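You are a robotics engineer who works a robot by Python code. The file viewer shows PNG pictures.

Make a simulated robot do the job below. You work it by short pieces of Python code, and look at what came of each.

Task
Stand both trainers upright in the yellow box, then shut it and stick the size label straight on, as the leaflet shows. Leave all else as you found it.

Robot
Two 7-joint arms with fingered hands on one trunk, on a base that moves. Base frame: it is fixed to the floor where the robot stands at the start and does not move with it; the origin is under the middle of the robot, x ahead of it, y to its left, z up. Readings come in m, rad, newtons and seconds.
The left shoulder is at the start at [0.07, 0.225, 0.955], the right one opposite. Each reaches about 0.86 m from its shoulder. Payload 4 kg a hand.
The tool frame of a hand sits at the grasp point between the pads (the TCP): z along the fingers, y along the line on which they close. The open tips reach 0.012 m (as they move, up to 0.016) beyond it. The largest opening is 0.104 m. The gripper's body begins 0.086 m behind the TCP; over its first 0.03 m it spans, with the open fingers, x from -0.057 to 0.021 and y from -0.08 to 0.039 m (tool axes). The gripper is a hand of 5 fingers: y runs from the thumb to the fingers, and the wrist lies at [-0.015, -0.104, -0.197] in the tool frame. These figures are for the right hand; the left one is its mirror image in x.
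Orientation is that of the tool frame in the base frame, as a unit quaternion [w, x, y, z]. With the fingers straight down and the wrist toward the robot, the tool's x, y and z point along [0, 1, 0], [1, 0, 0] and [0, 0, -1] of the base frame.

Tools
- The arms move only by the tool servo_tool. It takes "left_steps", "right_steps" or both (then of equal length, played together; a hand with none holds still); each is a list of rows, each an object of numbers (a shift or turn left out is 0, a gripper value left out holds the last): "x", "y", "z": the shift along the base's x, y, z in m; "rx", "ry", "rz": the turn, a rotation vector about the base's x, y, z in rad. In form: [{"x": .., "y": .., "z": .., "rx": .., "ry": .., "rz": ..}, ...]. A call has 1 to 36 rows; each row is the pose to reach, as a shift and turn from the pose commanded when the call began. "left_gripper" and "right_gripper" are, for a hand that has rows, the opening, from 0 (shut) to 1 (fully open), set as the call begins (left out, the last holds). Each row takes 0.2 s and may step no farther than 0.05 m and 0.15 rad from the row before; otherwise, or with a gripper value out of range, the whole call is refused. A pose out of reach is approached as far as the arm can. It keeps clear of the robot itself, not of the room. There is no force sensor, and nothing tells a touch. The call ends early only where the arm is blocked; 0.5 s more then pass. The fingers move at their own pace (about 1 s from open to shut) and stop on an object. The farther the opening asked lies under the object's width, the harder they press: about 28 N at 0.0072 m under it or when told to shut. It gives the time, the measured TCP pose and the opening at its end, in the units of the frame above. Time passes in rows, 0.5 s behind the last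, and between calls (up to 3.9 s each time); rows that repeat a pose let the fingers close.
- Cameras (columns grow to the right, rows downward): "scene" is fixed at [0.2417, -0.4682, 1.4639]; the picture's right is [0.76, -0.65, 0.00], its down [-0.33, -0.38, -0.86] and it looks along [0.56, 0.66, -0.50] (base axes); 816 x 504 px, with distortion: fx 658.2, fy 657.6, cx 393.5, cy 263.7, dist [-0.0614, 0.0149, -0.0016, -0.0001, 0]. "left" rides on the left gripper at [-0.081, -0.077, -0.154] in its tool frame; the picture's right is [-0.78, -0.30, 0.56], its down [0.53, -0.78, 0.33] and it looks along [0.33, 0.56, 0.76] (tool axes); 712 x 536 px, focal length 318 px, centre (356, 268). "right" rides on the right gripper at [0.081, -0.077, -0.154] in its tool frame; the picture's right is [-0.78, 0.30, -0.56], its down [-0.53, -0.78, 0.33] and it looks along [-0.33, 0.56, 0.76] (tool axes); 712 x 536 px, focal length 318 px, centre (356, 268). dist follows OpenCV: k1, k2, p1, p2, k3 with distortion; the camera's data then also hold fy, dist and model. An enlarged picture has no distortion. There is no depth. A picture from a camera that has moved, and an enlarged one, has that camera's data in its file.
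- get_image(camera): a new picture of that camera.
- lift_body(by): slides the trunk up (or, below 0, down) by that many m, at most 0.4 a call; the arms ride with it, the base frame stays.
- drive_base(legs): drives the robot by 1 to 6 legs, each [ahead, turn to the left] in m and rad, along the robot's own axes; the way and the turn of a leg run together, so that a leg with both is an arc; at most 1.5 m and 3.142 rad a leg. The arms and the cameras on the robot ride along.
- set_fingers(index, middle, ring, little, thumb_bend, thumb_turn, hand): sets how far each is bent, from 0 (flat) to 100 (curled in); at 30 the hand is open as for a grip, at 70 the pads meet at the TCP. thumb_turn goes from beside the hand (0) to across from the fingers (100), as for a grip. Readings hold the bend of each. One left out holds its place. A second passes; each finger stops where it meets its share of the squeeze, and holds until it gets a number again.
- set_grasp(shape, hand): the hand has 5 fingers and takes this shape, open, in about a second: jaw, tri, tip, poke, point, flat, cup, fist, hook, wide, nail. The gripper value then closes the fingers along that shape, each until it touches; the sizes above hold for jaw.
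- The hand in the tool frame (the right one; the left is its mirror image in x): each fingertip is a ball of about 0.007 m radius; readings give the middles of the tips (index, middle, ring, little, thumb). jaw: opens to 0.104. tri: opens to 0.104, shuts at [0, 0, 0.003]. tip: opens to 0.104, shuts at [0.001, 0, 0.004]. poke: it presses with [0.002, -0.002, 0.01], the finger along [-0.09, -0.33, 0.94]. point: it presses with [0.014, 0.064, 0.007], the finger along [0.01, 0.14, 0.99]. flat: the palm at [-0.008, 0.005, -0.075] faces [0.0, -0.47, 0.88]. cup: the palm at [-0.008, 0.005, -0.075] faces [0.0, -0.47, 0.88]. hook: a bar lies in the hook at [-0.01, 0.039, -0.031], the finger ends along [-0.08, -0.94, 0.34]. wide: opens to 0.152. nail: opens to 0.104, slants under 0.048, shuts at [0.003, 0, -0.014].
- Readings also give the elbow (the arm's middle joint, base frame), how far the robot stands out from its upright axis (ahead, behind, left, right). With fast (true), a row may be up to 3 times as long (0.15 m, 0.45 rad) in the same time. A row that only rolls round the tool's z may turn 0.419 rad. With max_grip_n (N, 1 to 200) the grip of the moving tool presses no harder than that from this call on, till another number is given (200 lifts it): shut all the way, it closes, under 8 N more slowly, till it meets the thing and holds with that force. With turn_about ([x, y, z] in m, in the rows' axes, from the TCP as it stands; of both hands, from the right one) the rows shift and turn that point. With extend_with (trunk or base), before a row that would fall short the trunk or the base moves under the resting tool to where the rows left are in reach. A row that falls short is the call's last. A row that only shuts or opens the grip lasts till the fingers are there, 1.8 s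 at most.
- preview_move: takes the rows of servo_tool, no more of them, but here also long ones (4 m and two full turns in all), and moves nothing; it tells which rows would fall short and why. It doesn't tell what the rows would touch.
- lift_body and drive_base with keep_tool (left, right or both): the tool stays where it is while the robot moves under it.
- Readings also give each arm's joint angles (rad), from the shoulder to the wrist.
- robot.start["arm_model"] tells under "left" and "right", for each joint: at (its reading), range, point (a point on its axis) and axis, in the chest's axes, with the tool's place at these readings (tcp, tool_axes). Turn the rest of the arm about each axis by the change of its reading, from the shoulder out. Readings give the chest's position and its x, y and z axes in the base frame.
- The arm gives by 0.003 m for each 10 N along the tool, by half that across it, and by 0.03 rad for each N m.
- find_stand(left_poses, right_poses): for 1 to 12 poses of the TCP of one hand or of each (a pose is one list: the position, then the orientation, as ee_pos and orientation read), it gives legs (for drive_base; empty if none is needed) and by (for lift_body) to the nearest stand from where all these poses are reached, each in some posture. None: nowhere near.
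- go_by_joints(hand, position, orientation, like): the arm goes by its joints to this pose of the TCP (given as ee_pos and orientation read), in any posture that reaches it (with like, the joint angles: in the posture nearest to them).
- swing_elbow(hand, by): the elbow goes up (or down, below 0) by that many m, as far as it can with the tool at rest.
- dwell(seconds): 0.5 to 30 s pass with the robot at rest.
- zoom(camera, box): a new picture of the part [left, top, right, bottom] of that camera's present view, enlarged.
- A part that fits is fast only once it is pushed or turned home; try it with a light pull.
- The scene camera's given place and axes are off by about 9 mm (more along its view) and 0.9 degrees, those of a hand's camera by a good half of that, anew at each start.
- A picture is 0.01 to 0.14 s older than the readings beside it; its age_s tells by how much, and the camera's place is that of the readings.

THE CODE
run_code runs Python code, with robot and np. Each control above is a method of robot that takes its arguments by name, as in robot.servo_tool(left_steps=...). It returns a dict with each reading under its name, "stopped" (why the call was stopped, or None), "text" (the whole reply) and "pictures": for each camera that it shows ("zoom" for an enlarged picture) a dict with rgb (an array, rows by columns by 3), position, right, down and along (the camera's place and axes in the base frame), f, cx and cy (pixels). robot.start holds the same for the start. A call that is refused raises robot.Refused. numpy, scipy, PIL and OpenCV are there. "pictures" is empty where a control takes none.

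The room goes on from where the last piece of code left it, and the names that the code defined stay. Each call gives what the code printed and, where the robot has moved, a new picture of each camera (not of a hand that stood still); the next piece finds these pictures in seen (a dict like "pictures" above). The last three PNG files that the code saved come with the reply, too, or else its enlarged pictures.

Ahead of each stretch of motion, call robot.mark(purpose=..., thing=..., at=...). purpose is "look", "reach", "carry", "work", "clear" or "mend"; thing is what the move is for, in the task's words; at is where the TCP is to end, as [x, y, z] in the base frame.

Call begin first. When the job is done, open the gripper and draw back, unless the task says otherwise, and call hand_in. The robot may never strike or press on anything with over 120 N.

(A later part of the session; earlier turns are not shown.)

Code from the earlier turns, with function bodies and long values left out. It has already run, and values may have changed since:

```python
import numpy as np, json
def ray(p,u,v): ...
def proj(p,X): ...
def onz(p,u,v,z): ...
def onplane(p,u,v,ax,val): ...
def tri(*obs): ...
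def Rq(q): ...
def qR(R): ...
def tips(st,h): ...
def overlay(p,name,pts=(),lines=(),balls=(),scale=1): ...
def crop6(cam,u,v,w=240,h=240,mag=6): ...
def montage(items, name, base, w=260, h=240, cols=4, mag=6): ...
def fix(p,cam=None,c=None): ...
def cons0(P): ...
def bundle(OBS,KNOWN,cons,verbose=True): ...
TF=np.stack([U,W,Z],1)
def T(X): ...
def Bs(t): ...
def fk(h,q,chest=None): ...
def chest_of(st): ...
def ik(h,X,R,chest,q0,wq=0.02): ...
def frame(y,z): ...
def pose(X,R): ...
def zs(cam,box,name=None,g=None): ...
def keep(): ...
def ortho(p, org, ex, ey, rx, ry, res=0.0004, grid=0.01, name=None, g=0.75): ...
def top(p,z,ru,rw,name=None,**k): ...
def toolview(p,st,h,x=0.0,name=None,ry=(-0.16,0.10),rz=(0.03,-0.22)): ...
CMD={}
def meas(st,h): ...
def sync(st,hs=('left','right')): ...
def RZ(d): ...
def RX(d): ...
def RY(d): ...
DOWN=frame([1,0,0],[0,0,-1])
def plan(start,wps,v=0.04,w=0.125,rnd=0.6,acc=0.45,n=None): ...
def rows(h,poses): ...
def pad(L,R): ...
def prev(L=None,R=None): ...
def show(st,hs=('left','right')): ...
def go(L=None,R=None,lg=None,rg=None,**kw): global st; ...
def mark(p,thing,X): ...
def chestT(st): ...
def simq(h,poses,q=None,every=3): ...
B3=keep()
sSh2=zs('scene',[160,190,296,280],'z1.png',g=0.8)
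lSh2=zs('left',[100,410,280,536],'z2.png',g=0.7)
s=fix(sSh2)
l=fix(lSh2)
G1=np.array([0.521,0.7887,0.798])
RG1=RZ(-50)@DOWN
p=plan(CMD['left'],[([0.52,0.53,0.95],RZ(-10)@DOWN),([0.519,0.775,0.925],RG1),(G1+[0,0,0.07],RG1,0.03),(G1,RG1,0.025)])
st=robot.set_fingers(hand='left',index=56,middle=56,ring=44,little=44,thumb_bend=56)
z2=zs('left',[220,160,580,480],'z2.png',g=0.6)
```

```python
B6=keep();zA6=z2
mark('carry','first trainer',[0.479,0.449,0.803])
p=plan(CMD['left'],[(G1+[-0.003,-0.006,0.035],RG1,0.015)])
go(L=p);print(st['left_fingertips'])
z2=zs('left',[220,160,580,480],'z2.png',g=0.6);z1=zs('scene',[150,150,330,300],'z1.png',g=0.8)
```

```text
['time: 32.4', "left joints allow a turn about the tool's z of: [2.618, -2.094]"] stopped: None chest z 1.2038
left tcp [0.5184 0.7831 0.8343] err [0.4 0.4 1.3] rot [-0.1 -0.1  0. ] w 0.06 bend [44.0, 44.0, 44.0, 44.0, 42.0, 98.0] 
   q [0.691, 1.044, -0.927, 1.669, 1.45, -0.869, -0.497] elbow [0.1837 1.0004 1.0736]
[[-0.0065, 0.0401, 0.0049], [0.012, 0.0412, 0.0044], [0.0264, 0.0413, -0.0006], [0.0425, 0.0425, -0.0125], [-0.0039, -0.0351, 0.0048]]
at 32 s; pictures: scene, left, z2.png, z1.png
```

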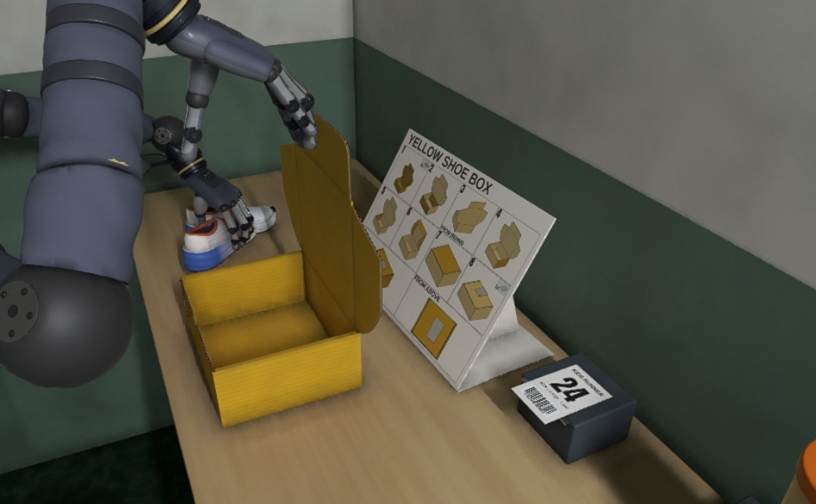

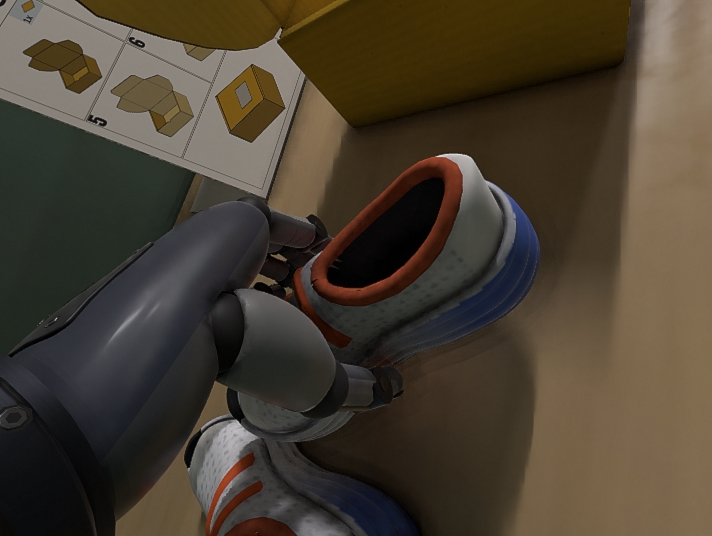

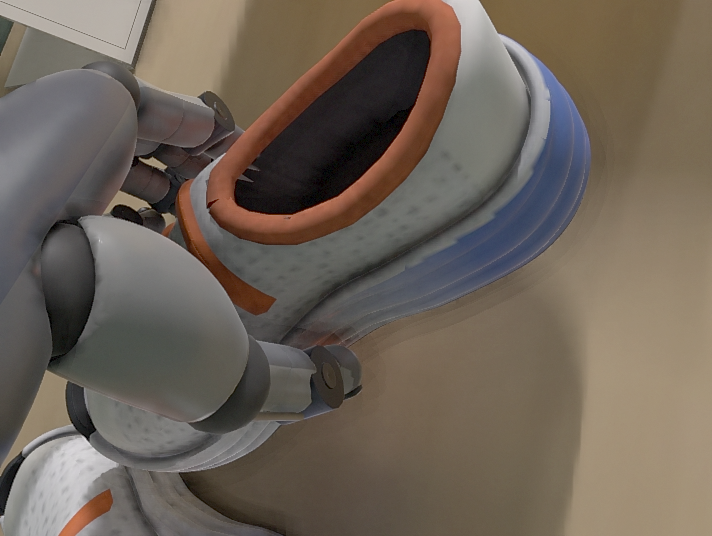

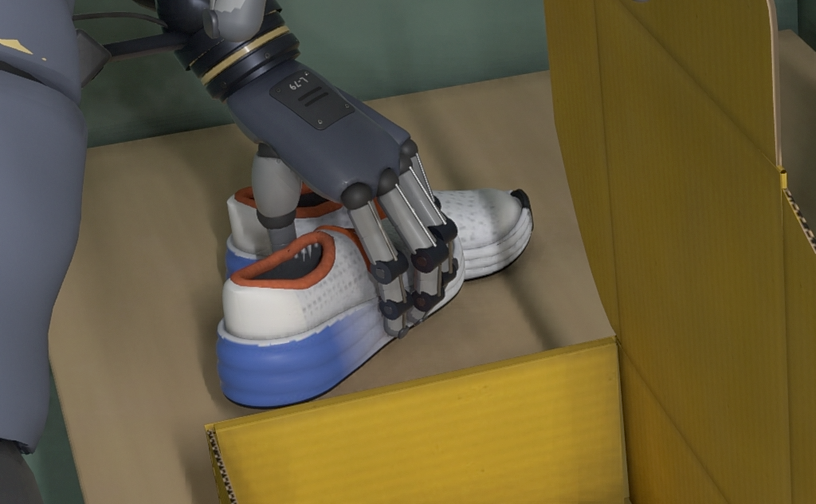

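```python
def intool(p,st,h,u,v,ax,val):
    X=np.array(st[h+'_ee_pos']);R=Rq(st[h+'_orientation'])
    o,d=ray(fix(p),u,v);o=R.T@(o-X);d=R.T@d
    return o+d*(val-o[ax])/d[ax]
print('tongue',intool(z2,st,'left',212,203,2,-0.0553),'heel collar',intool(z2,st,'left',438,14,2,-0.0544),'heel sole',intool(z2,st,'left',505,36,2,-0.016),'toe',intool(z2,st,'left',72,405,2,-0.0235))
H1=np.array([0.480,0.449,0.925])
p=plan(CMD['left'],[([0.51,0.765,0.92],RZ(-42)@DOWN,0.03),([0.495,0.66,0.94],RZ(-15)@DOWN),([0.483,0.49,0.94],DOWN),(H1,DOWN)],v=0.035)
prev(L=p)
for X,R in p[::2]: print(X.round(3),'toe',(X+R@[0.105,0,0.01]).round(3),'heel',(X+R@[-0.095,0,0.018]).round(3))
```

```text
tongue [-0.019   0.0005 -0.0553] heel collar [-0.0864  0.0063 -0.0544] heel sole [-0.0987  0.0189 -0.016 ] toe [ 0.0811 -0.0095 -0.0235]
16 rows: every row is in reach
left fingertips at the last pose, as now bent (base frame): [[0.618, 0.29, 0.921], [0.624, 0.307, 0.922], [0.628, 0.321, 0.926], [0.634, 0.336, 0.939], [0.547, 0.312, 0.921]]
[0.517 0.782 0.839] toe [0.597 0.85  0.829] heel [0.445 0.72  0.821]
[0.513 0.772 0.883] toe [0.588 0.846 0.873] heel [0.446 0.706 0.865]
[0.507 0.746 0.922] toe [0.571 0.83  0.912] heel [0.45  0.671 0.904]
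[0.5   0.695 0.933] toe [0.543 0.791 0.923] heel [0.461 0.608 0.915]
[0.494 0.638 0.94 ] toe [0.518 0.74  0.93 ] heel [0.472 0.545 0.922]
[0.489 0.572 0.94 ] toe [0.502 0.676 0.93 ] heel [0.477 0.478 0.922]
[0.484 0.506 0.939] toe [0.487 0.611 0.929] heel [0.481 0.411 0.921]
[0.48  0.456 0.927] toe [0.481 0.561 0.917] heel [0.48  0.361 0.909]
at 32 s; pictures: scene
```

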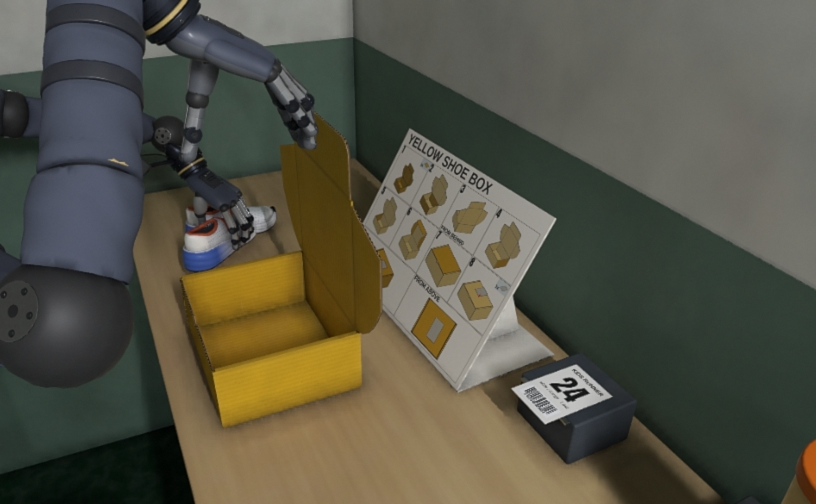

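```python
RP1=RZ(-4.5)@DOWN
H1=np.array([0.480,0.455,0.922])
p=plan(CMD['left'],[([0.51,0.765,0.92],RZ(-42)@DOWN,0.03),([0.495,0.66,0.94],RZ(-17)@DOWN),([0.483,0.49,0.94],RP1),(H1,RP1)],v=0.035)
mark('carry','first trainer',[0.479,0.455,0.803])
go(L=p);print(st['left_fingertips'])
z2=zs('left',[220,160,580,480],'z2.png',g=0.6);z1=zs('scene',[150,170,380,400],'z1.png',g=0.8);z3=zs('right',[0,100,260,410],'z3.png',g=0.7)
```

```text
['time: 35.8', "left joints allow a turn about the tool's z of: [4.014, -0.349]"] stopped: None chest z 1.2046
left tcp [0.4796 0.4546 0.923 ] err [-0.4 -0.4  1. ] rot [ 0.   0.  -0.2] w 0.058 bend [44.0, 44.0, 44.0, 44.0, 58.0, 98.0] 
   q [0.944, 0.178, -1.204, 1.892, 0.37, -1.77, 1.208] elbow [0.3326 0.7681 1.0149]
[[-0.0065, 0.0401, 0.0049], [0.0127, 0.0399, 0.0042], [0.0264, 0.0413, -0.0006], [0.0425, 0.0425, -0.0125], [-0.004, -0.0339, 0.0057]]
at 36 s; pictures: scene, left, z2.png, z1.png, z3.png
```

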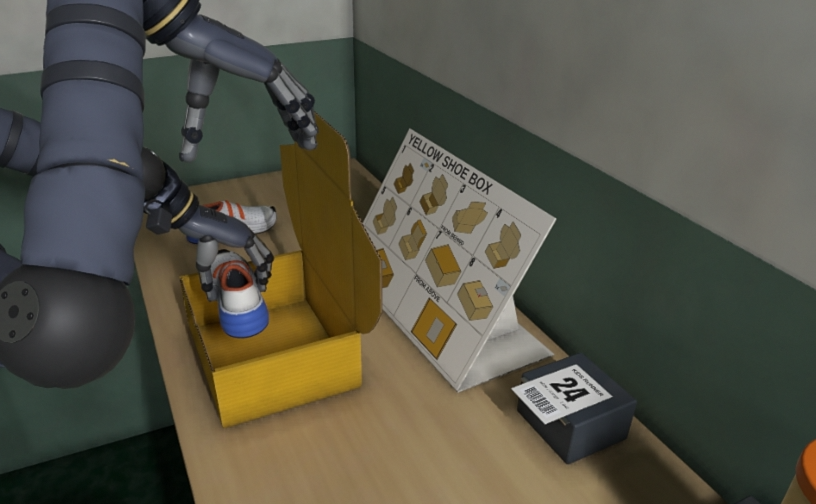

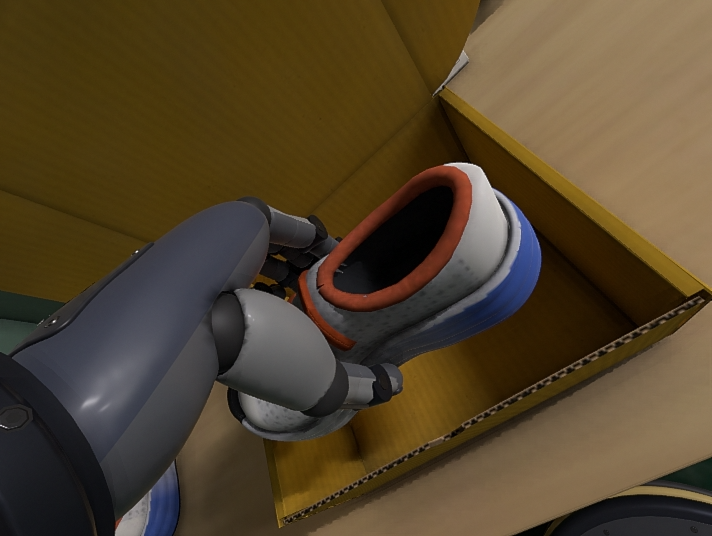

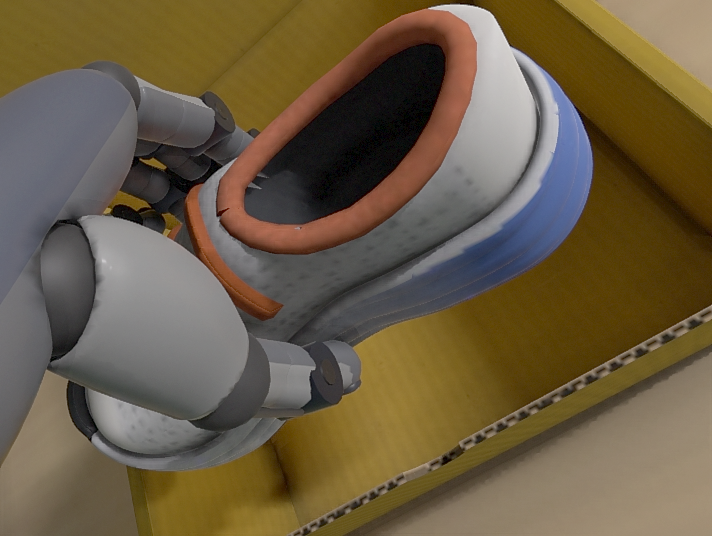

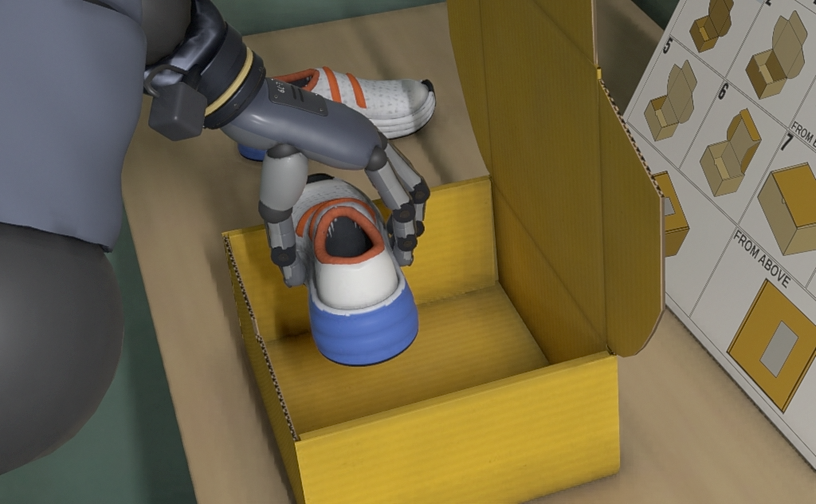

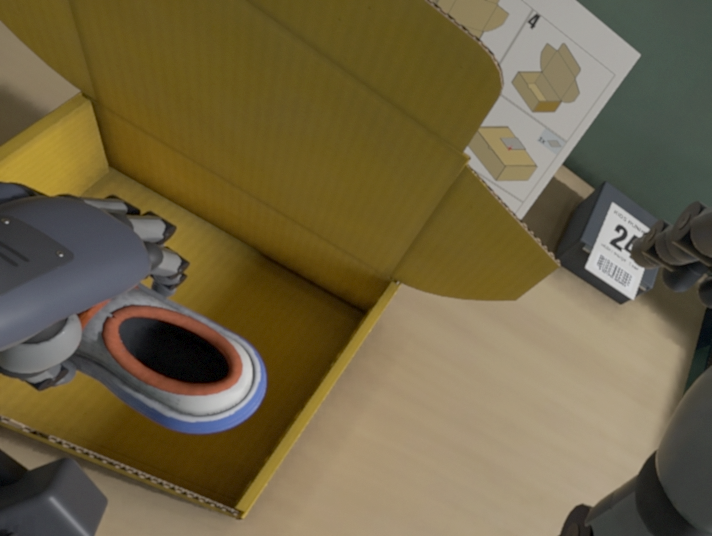

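```python
PL1=np.array([0.480,0.455,0.8035])
mark('carry','first trainer',PL1)
go(L=plan(CMD['left'],[(PL1+[0,0,0.02],RP1,0.03),(PL1,RP1,0.012)]))
print(st['left_fingertips'])
z1=zs('scene',[150,170,380,400],'z1.png',g=0.8)
if abs(meas(st,'left')[0][2]-PL1[2])<0.004 and not st['stopped']:
    mark('clear','first trainer',PL1)
    go(L=[CMD['left']],lg=0.70);print(st['left_fingertips'])
z2=zs('left',[220,160,580,480],'z2.png',g=0.6);z3=zs('right',[0,100,260,410],'z3.png',g=0.7)
```

```text
['time: 37.6', "left joints allow a turn about the tool's z of: [3.316, -0.873]"] stopped: None chest z 1.2022
left tcp [0.4796 0.456  0.8086] err [-0.4  1.   5.1] rot [-0.  -0.4 -0.2] w 0.055 bend [46.0, 45.0, 44.0, 44.0, 59.0, 98.0] 
   q [0.798, 0.213, -1.346, 1.733, 0.204, -1.504, 1.271] elbow [0.3016 0.7777 0.9772]
[[-0.0066, 0.0386, 0.0049], [0.0114, 0.0393, 0.0033], [0.0276, 0.0423, 0.0005], [0.0425, 0.0425, -0.0125], [-0.004, -0.0321, 0.0055]]
at 38 s; pictures: scene, left, z1.png, z2.png, z3.png
```

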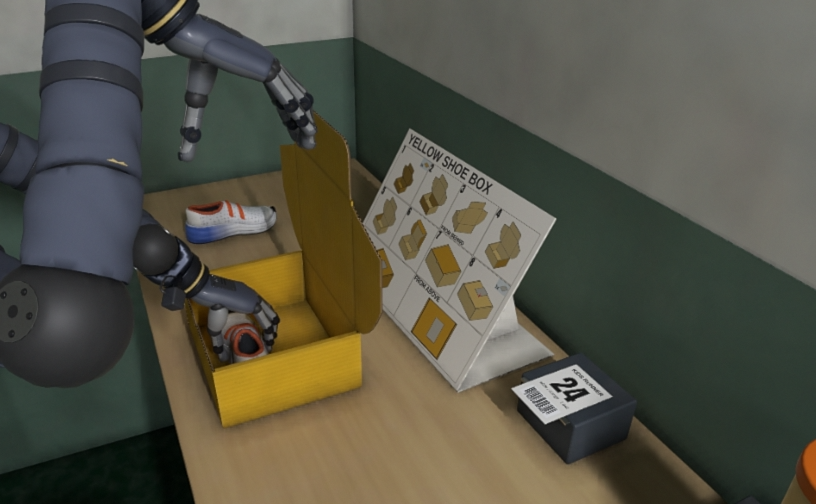

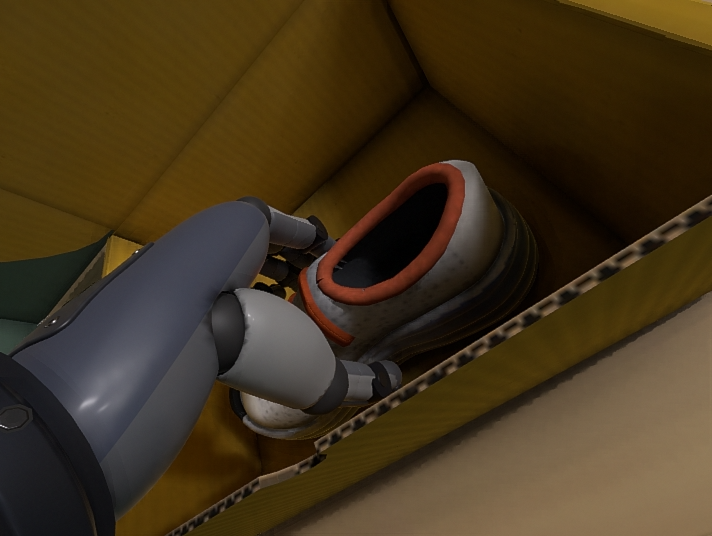

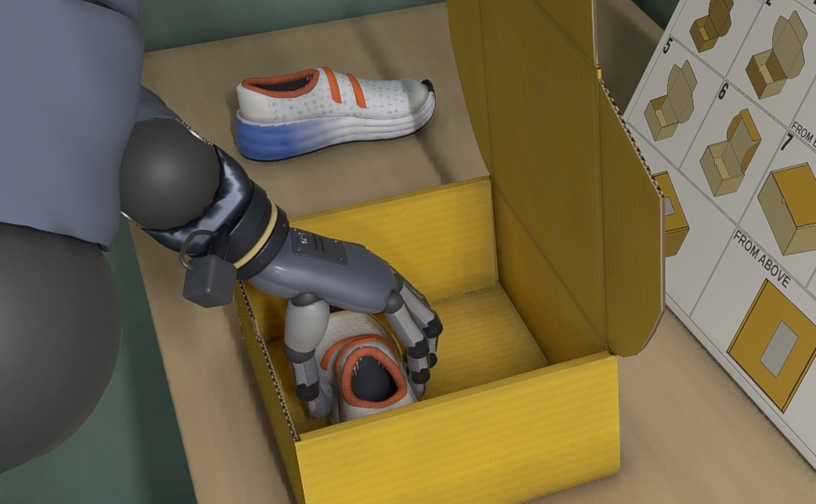

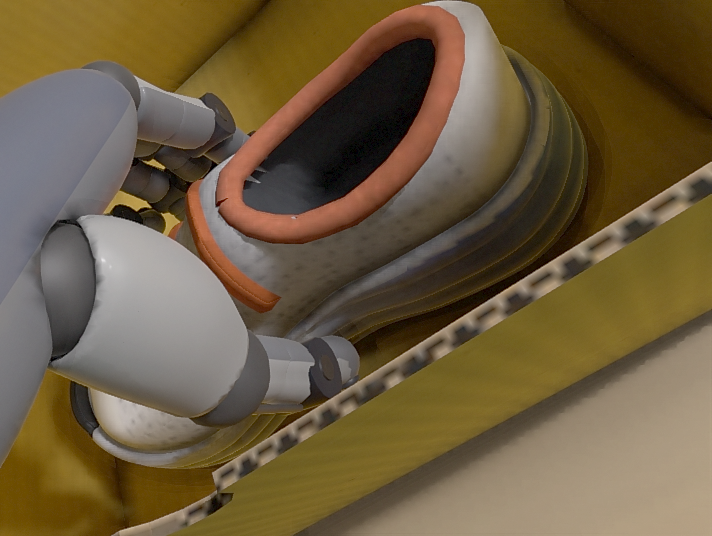

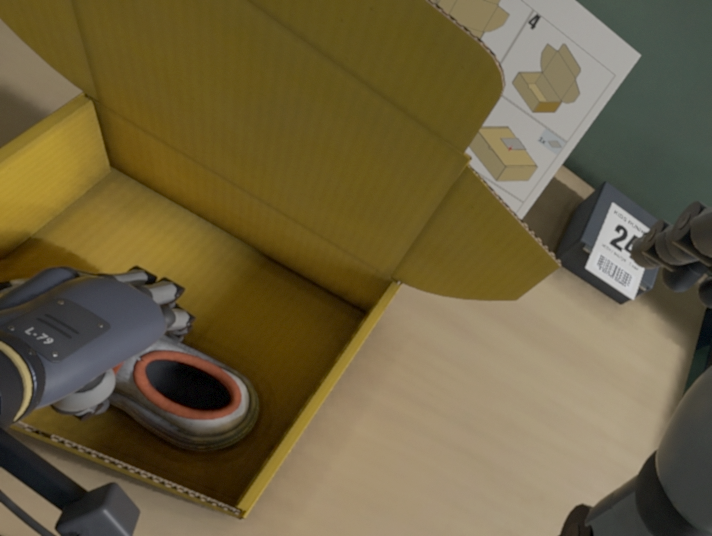

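```python
mark('clear','first trainer',PL1+[0,0,0.004])
go(L=[(PL1+[0,0,0.004],RP1)],lg=0.70);print(st['left_fingertips'])
sSh3=zs('scene',[160,175,296,265],'z1.png',g=0.8)
z2=zs('left',[220,160,580,480],'z2.png',g=0.6)
top(sSh3,0.783,(0.44,0.70),(0.83,1.06),'z3.png')
```

```text
['time: 38.1', "left joints allow a turn about the tool's z of: [3.491, -0.873]"] stopped: None chest z 1.203
left tcp [0.4795 0.4546 0.807 ] err [-0.5 -0.4 -0.5] rot [-0.1 -0.1 -0.2] w 0.0737 bend [45.0, 44.0, 44.0, 44.0, 58.0, 98.0] 
   q [0.799, 0.211, -1.344, 1.737, 0.209, -1.511, 1.269] elbow [0.2998 0.7784 0.9777]
[[-0.0068, 0.039, 0.0047], [0.0115, 0.0399, 0.004], [0.0276, 0.0423, 0.0005], [0.0425, 0.0425, -0.0125], [-0.0045, -0.0339, 0.0048]]
at 38 s; pictures: scene, left, z1.png, z2.png, z3.png
```

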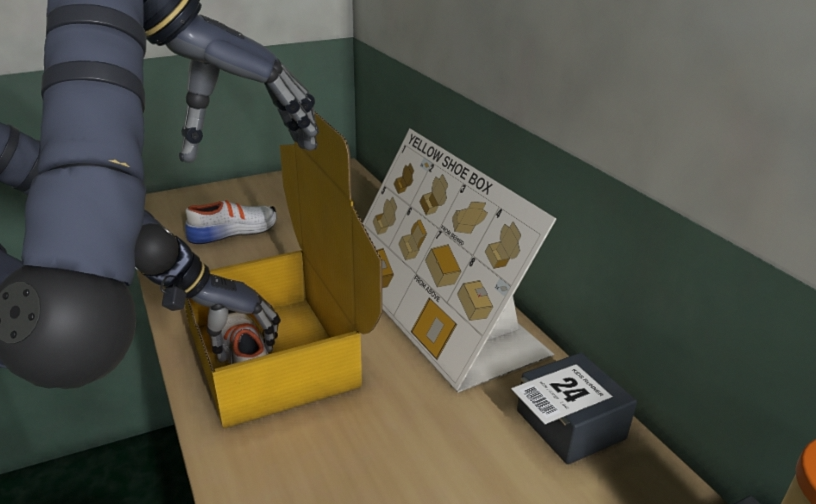

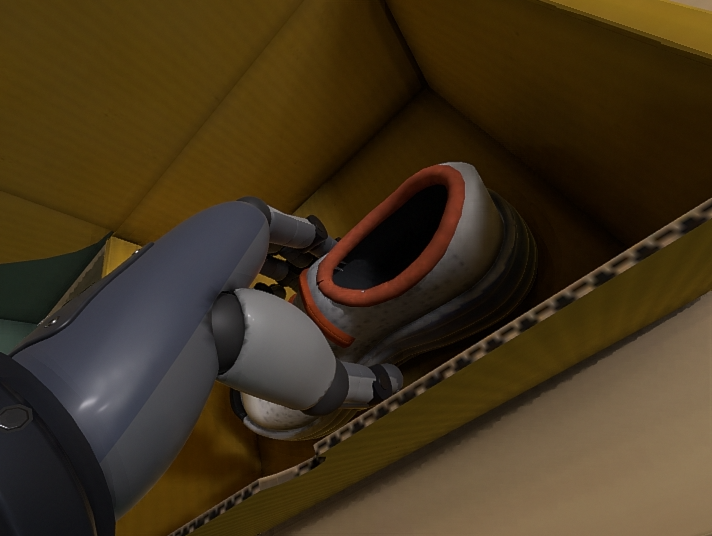

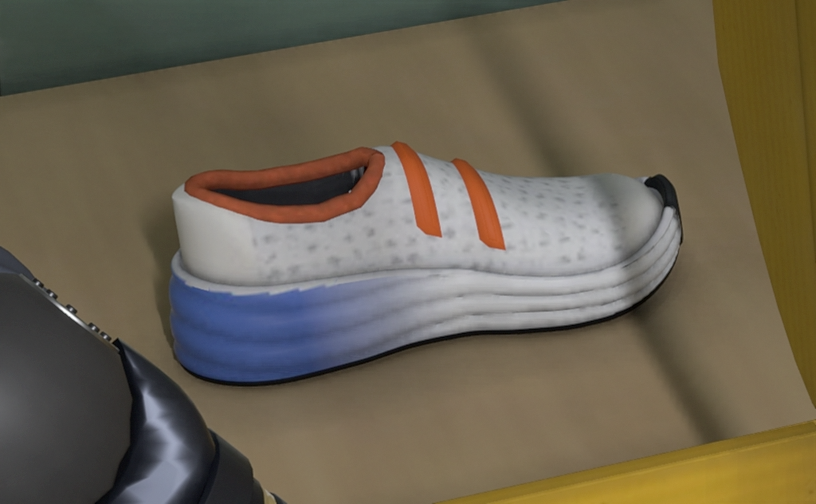

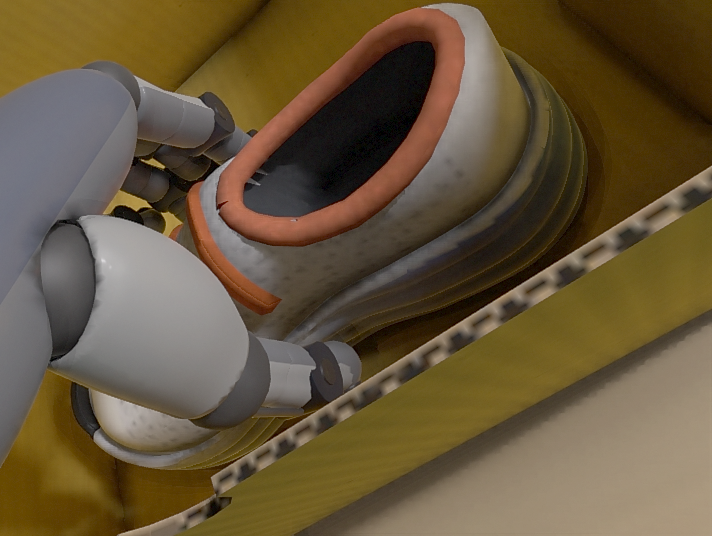

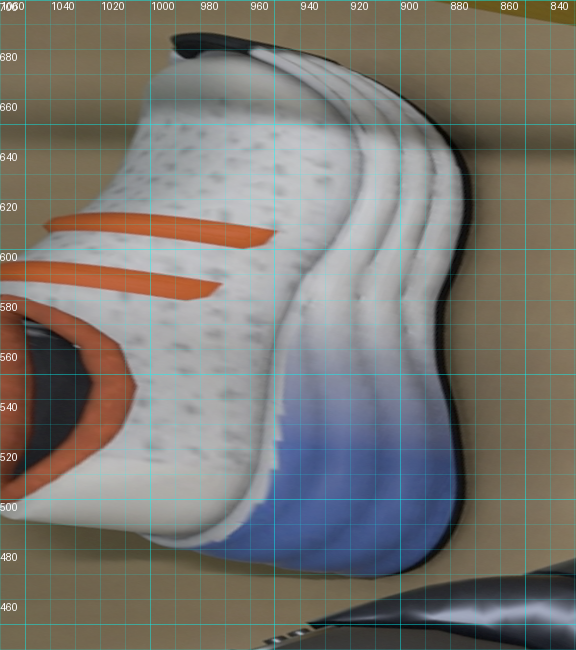

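```python
r=robot.get_image(camera='left');print(r['text'])
s=fix(sSh3)
for n,(u,v,z) in {'heel collar':(192,184,0.8544),'tongue':(372,152,0.8553),'toe':(660,179,0.824),'A':(495,249,0.8166),'B':(431,236,0.8244)}.items(): print(n,T(onz(s,u,v,z)))
```

```text
taken
heel collar [0.486  0.9113 0.8544]
tongue [0.5538 0.9092 0.8553]
toe [0.6637 0.9038 0.824 ]
A [0.5914 0.8852 0.8166]
B [0.5687 0.8909 0.8244]
at 38 s; pictures: none, as the robot has not moved
```

```python
st=robot.dwell(seconds=0.5);show(st,['left']);print(st['left_fingertips'],st['time'])
```

```text
left tcp [0.4795 0.4545 0.8072] err [-0.5 -0.5 -0.3] rot [-0.1 -0.1 -0.2] w 0.0738 bend [45.0, 44.0, 43.0, 44.0, 58.0, 98.0] 
   q [0.799, 0.209, -1.344, 1.735, 0.209, -1.511, 1.267] elbow [0.2984 0.7744 0.9754]
[[-0.0068, 0.039, 0.0047], [0.012, 0.0415, 0.004], [0.0276, 0.0423, 0.0005], [0.0436, 0.0428, -0.0119], [-0.0045, -0.0339, 0.0048]] 38.6
at 39 s; pictures: scene
```

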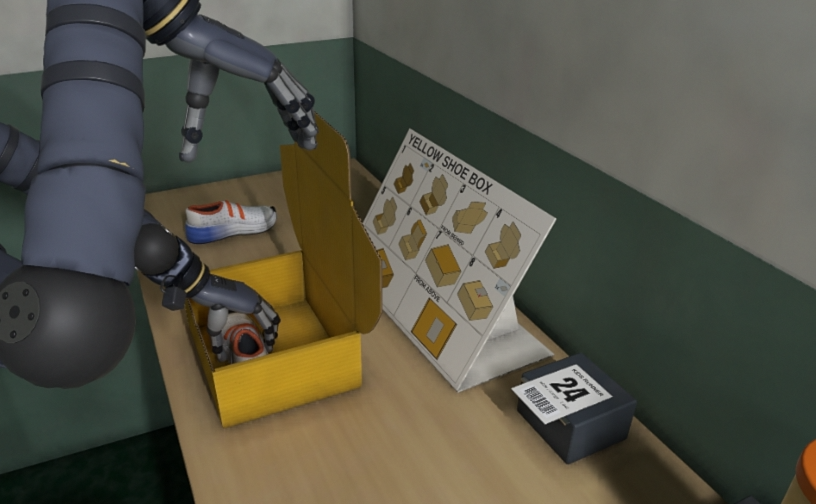

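```python
mark('clear','first trainer',PL1+[0,0,0.004])
st=robot.set_fingers(hand='left',index=39,middle=39,ring=39,little=39,thumb_bend=42)
show(st,['left']);print(st['left_fingertips'],st['time'])
z2=zs('left',[220,160,580,480],'z2.png',g=0.6);z1=zs('scene',[150,230,330,400],'z1.png',g=0.8)
```

```text
left tcp [0.4795 0.4545 0.8073] err [-0.5 -0.5 -0.2] rot [ 0.   0.  -0.2] w 0.0778 bend [39.0, 39.0, 39.0, 40.0, 42.0, 98.0] 
   q [0.799, 0.209, -1.344, 1.735, 0.211, -1.511, 1.267] elbow [0.2984 0.7744 0.9754]
[[-0.0066, 0.048, 0.0031], [0.0104, 0.0472, 0.0047], [0.027, 0.0473, -0.0003], [0.0419, 0.0477, -0.0136], [-0.0011, -0.045, 0.0022]] 39.7
at 40 s; pictures: scene, left, z2.png, z1.png
```

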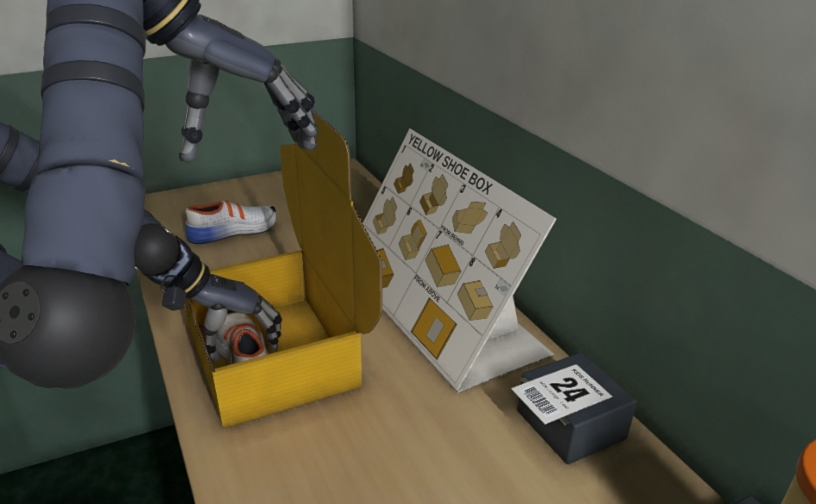

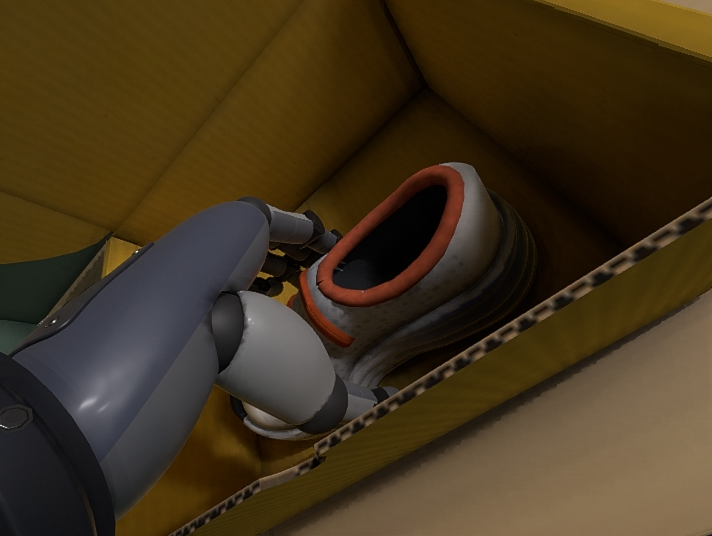

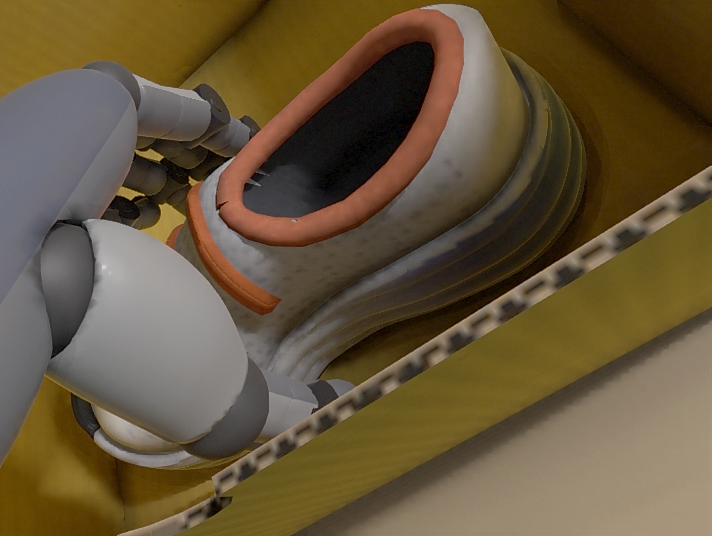

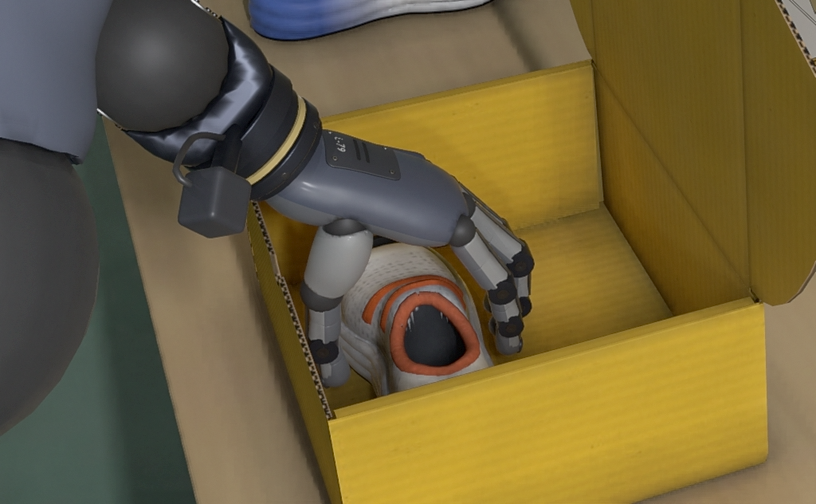

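```python
G2=np.array([0.567,0.910,0.797]);RG2=RZ(-92.3)@DOWN
pa=plan(CMD['left'],[([0.482,0.455,0.93],RP1,0.035),([0.49,0.56,0.94],RZ(-22)@DOWN),([0.515,0.76,0.935],RZ(-65)@DOWN),([0.563,0.90,0.905],RG2)])
prev(L=pa)
mark('reach','second trainer',G2)
go(L=pa);print(st['left_fingertips'])
rT1=zs('right',[0,100,260,410],'z3.png',g=0.7)
lT2=zs('left',[220,160,580,480],'z2.png',g=0.6)
top(lT2,0.783,(0.44,0.70),(0.80,1.02),'z1.png',g=0.55)
```

```text
19 rows: every row is in reach
left fingertips at the last pose, as now bent (base frame): [[0.76, 0.675, 0.902], [0.777, 0.671, 0.902], [0.792, 0.666, 0.906], [0.806, 0.661, 0.92], [0.793, 0.762, 0.903]]
['time: 43.9', "left joints allow a turn about the tool's z of: [1.222, -4.538]"] stopped: None chest z 1.2041
left tcp [0.5595 0.8997 0.9034] err [-3.5 -0.3 -1.6] rot [-0.3 -0.  -0.2] w 0.0779 bend [39.0, 39.0, 39.0, 40.0, 42.0, 98.0] 
   q [1.079, 0.833, -0.888, 0.878, 1.778, -1.66, -1.663] elbow [0.271  0.9607 1.1067]
[[-0.0066, 0.048, 0.0031], [0.0104, 0.0472, 0.0047], [0.027, 0.0473, -0.0003], [0.042, 0.0474, -0.0141], [-0.0011, -0.045, 0.0022]]
at 44 s; pictures: scene, left, z3.png, z2.png, z1.png
```

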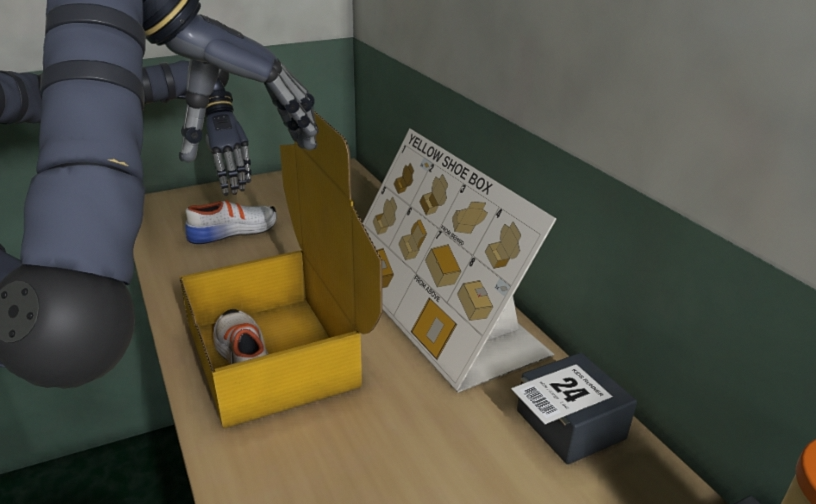

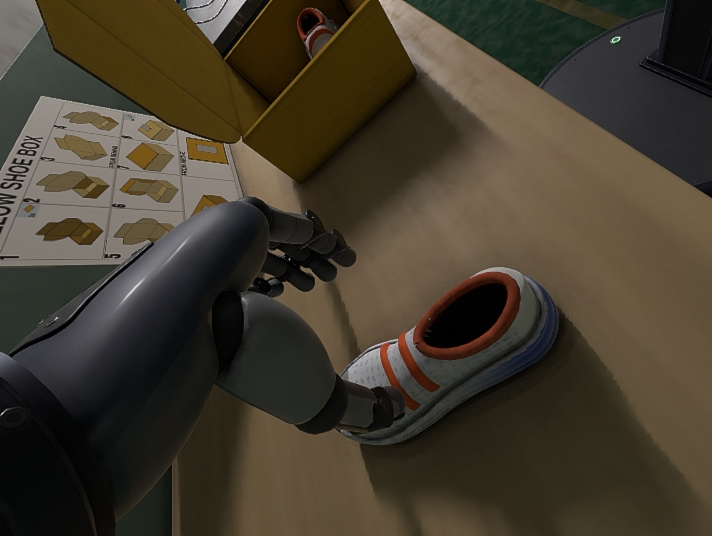

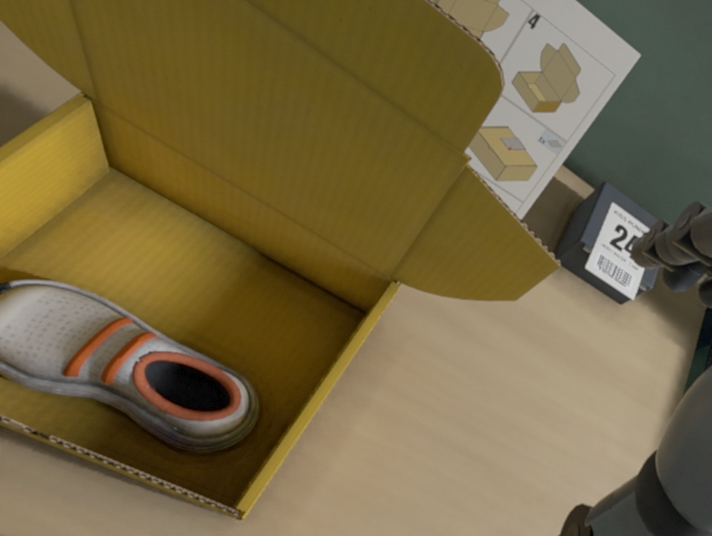

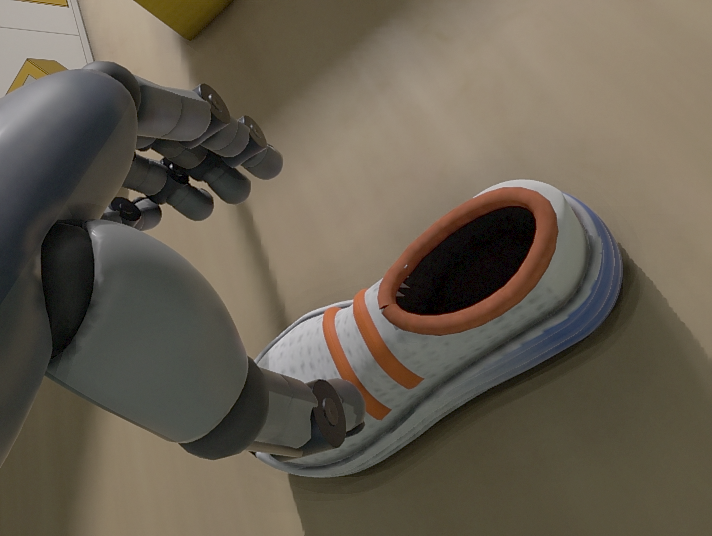

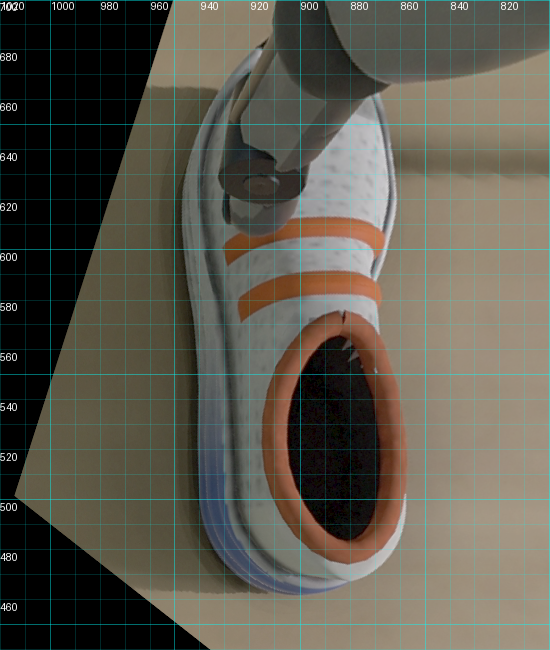

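```python
l=fix(lT2);s=fix(sSh3)
hc,e1=tri((s,192,184),(l,538,199));tg,e2=tri((s,372,152),(l,386,305))
print(T(hc),e1,T(tg),e2)
rr=fix(rT1)
print('trainer1 heel collar',T(onz(rr,241,403,0.8574)),'tongue',T(onz(rr,141,360,0.8583)),'toe',T(onz(rr,2,287,0.827)),'heel',T(onz(rr,259,420,0.80)),'lat edge',T(onz(rr,60,283,0.81)),T(onz(rr,160,330,0.815)))
G2=np.array([T(tg)[0]+0.0135+0.002,0.910,0.798])
print(G2)
mark('reach','second trainer',G2)
go(L=plan(CMD['left'],[(G2+[0,0,0.06],RG2,0.025),(G2,RG2,0.025)]),lg=0.85);print(st['left_fingertips'])
z2=zs('left',[220,160,580,480],'z2.png',g=0.6);z1=zs('scene',[160,150,320,270],'z1.png',g=0.8)
```

```text
[0.4823 0.905  0.8574] [0.0029, 0.0029] [0.5509 0.9079 0.8551] [0.0028, 0.0028]
trainer1 heel collar [0.4864 0.369  0.8574] tongue [0.484  0.441  0.8583] toe [0.4941 0.5467 0.827 ] heel [0.4895 0.3535 0.8   ] lat edge [0.5173 0.53   0.81  ] [0.5173 0.455  0.815 ]
[0.5664 0.91   0.798 ]
['time: 45.5', "left joints allow a turn about the tool's z of: [0.0, -4.189]"] stopped: None chest z 1.2041
left tcp [0.5672 0.9076 0.7986] err [ 0.8 -2.4  0.6] rot [-0.2  0.1 -0.2] w 0.0894 bend [36.0, 36.0, 36.0, 39.0, 36.0, 98.0] 
   q [1.037, 0.644, -0.895, 0.468, 1.7, -1.574, -1.962] elbow [0.3028 0.9163 1.0749]
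[[-0.0061, 0.0522, 0.0043], [0.0109, 0.0513, 0.0036], [0.0273, 0.0509, -0.0002], [0.043, 0.048, -0.0148], [0.0001, -0.0514, 0.0028]]
at 46 s; pictures: scene, left, z2.png, z1.png
```

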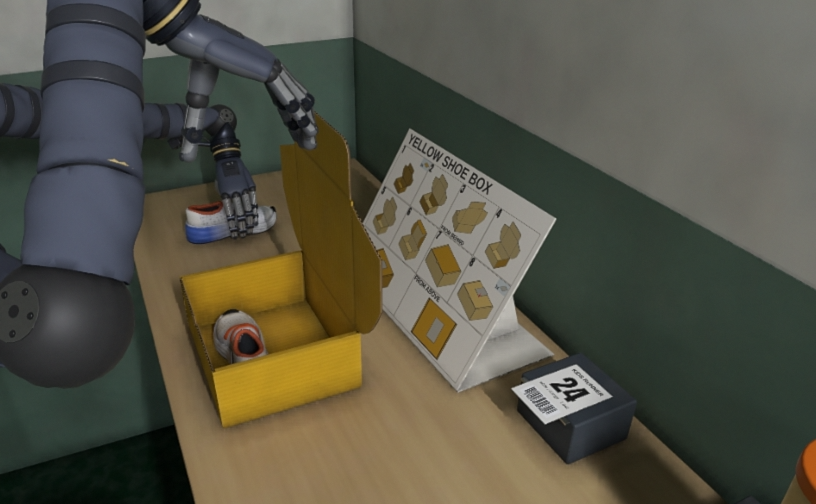

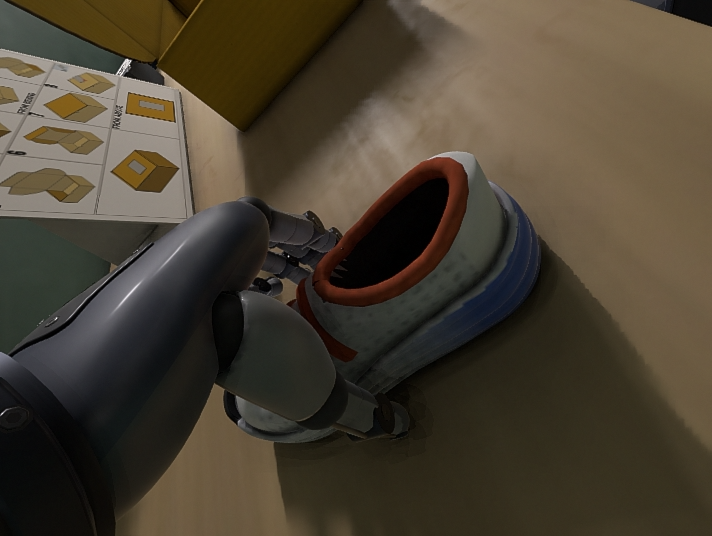

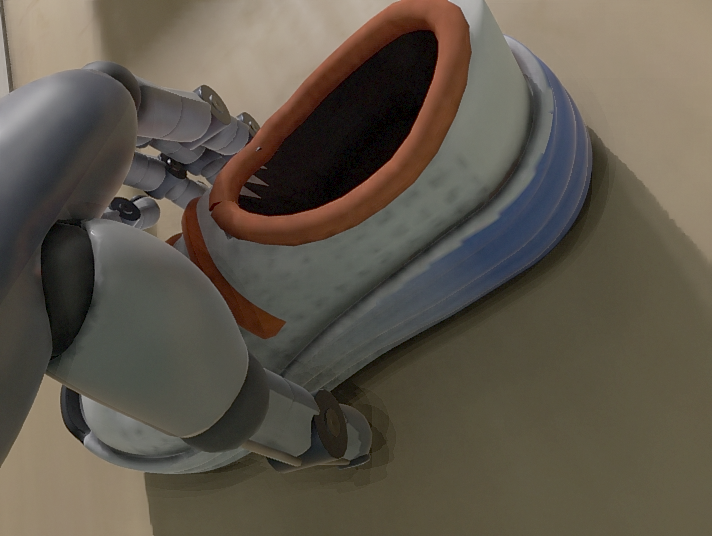

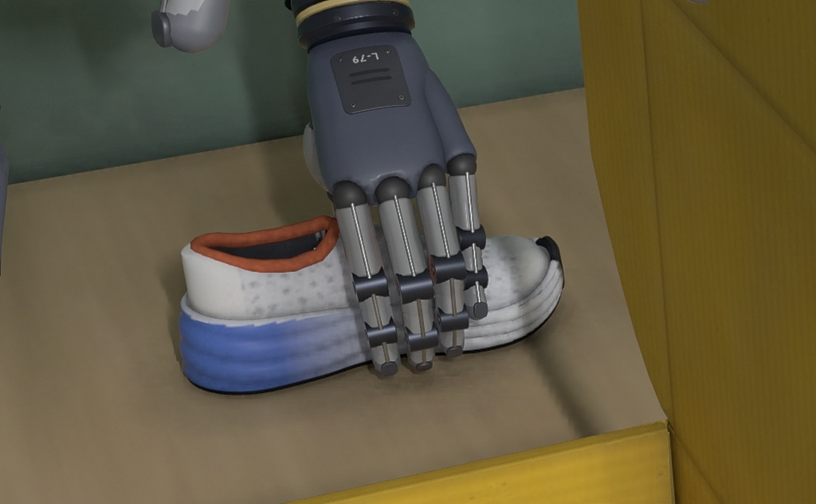

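```python
rT1=zs('right',[0,220,160,340]);sT1=zs('scene',[190,290,326,374],'z3.png',g=0.7)
top(rT1,0.81,(0.40,0.64),(0.31,0.60),'z1.png',g=0.6)
top(sT1,0.81,(0.40,0.64),(0.31,0.60),'z2.png',g=0.6)
```

```text
at 46 s; pictures: z3.png, z1.png, z2.png
```

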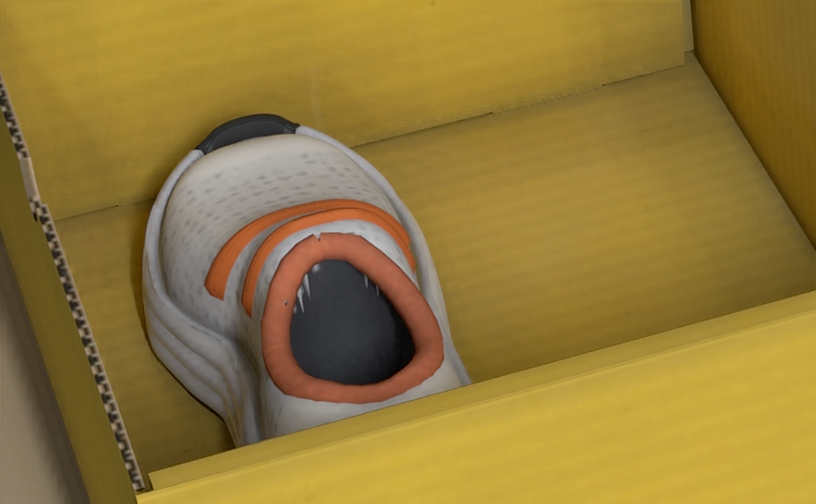

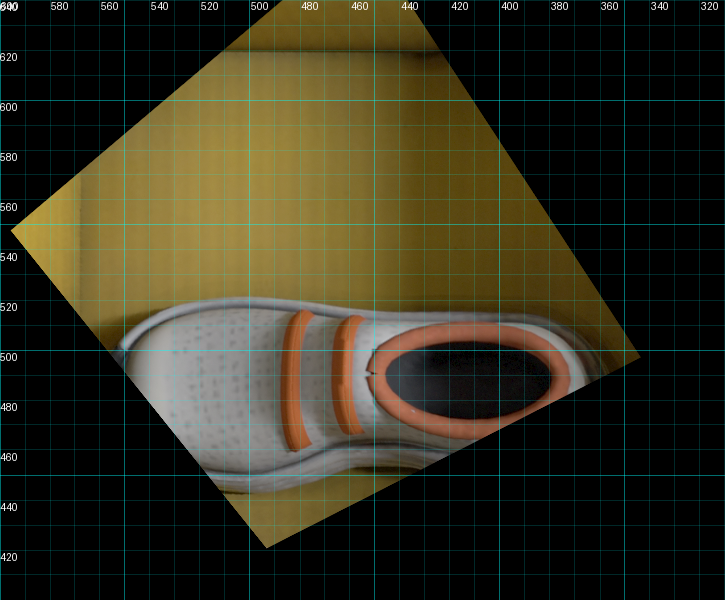

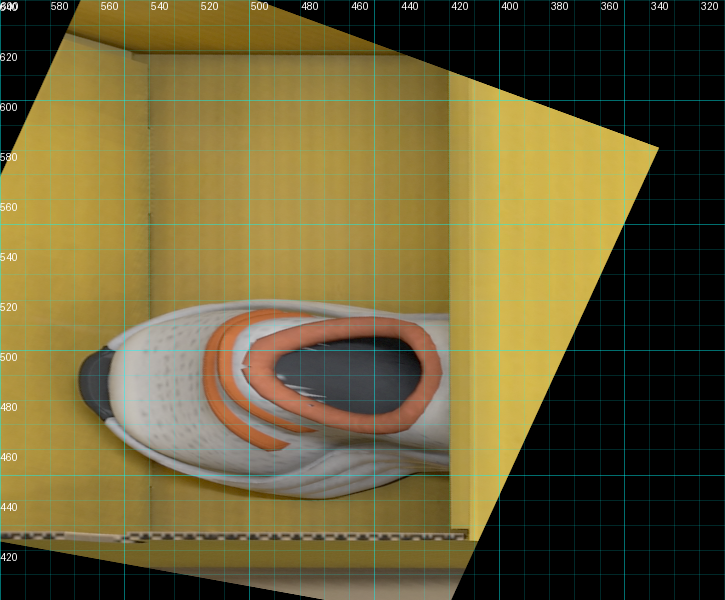

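```python
mark('reach','second trainer',G2)
st=robot.set_fingers(hand='left',index=56,middle=56,ring=43,little=42,thumb_bend=56)
show(st,['left']);print(st['left_fingertips'],st['stopped'])
z2=zs('left',[220,140,580,460],'z2.png',g=0.6);stG2=st
```

```text
left tcp [0.5675 0.9078 0.799 ] err [ 1.  -2.2  1. ] rot [-0.1 -0.1 -0.1] w 0.0604 bend [45.0, 44.0, 43.0, 45.0, 42.0, 98.0] 
   q [1.038, 0.646, -0.897, 0.469, 1.7, -1.574, -1.962] elbow [0.3066 0.9172 1.0741]
[[-0.007, 0.039, 0.0063], [0.0106, 0.0408, 0.0047], [0.0267, 0.0427, -0.0004], [0.0419, 0.0419, -0.0114], [-0.0029, -0.036, 0.0035]] None
at 46 s; pictures: scene, left, z2.png
```

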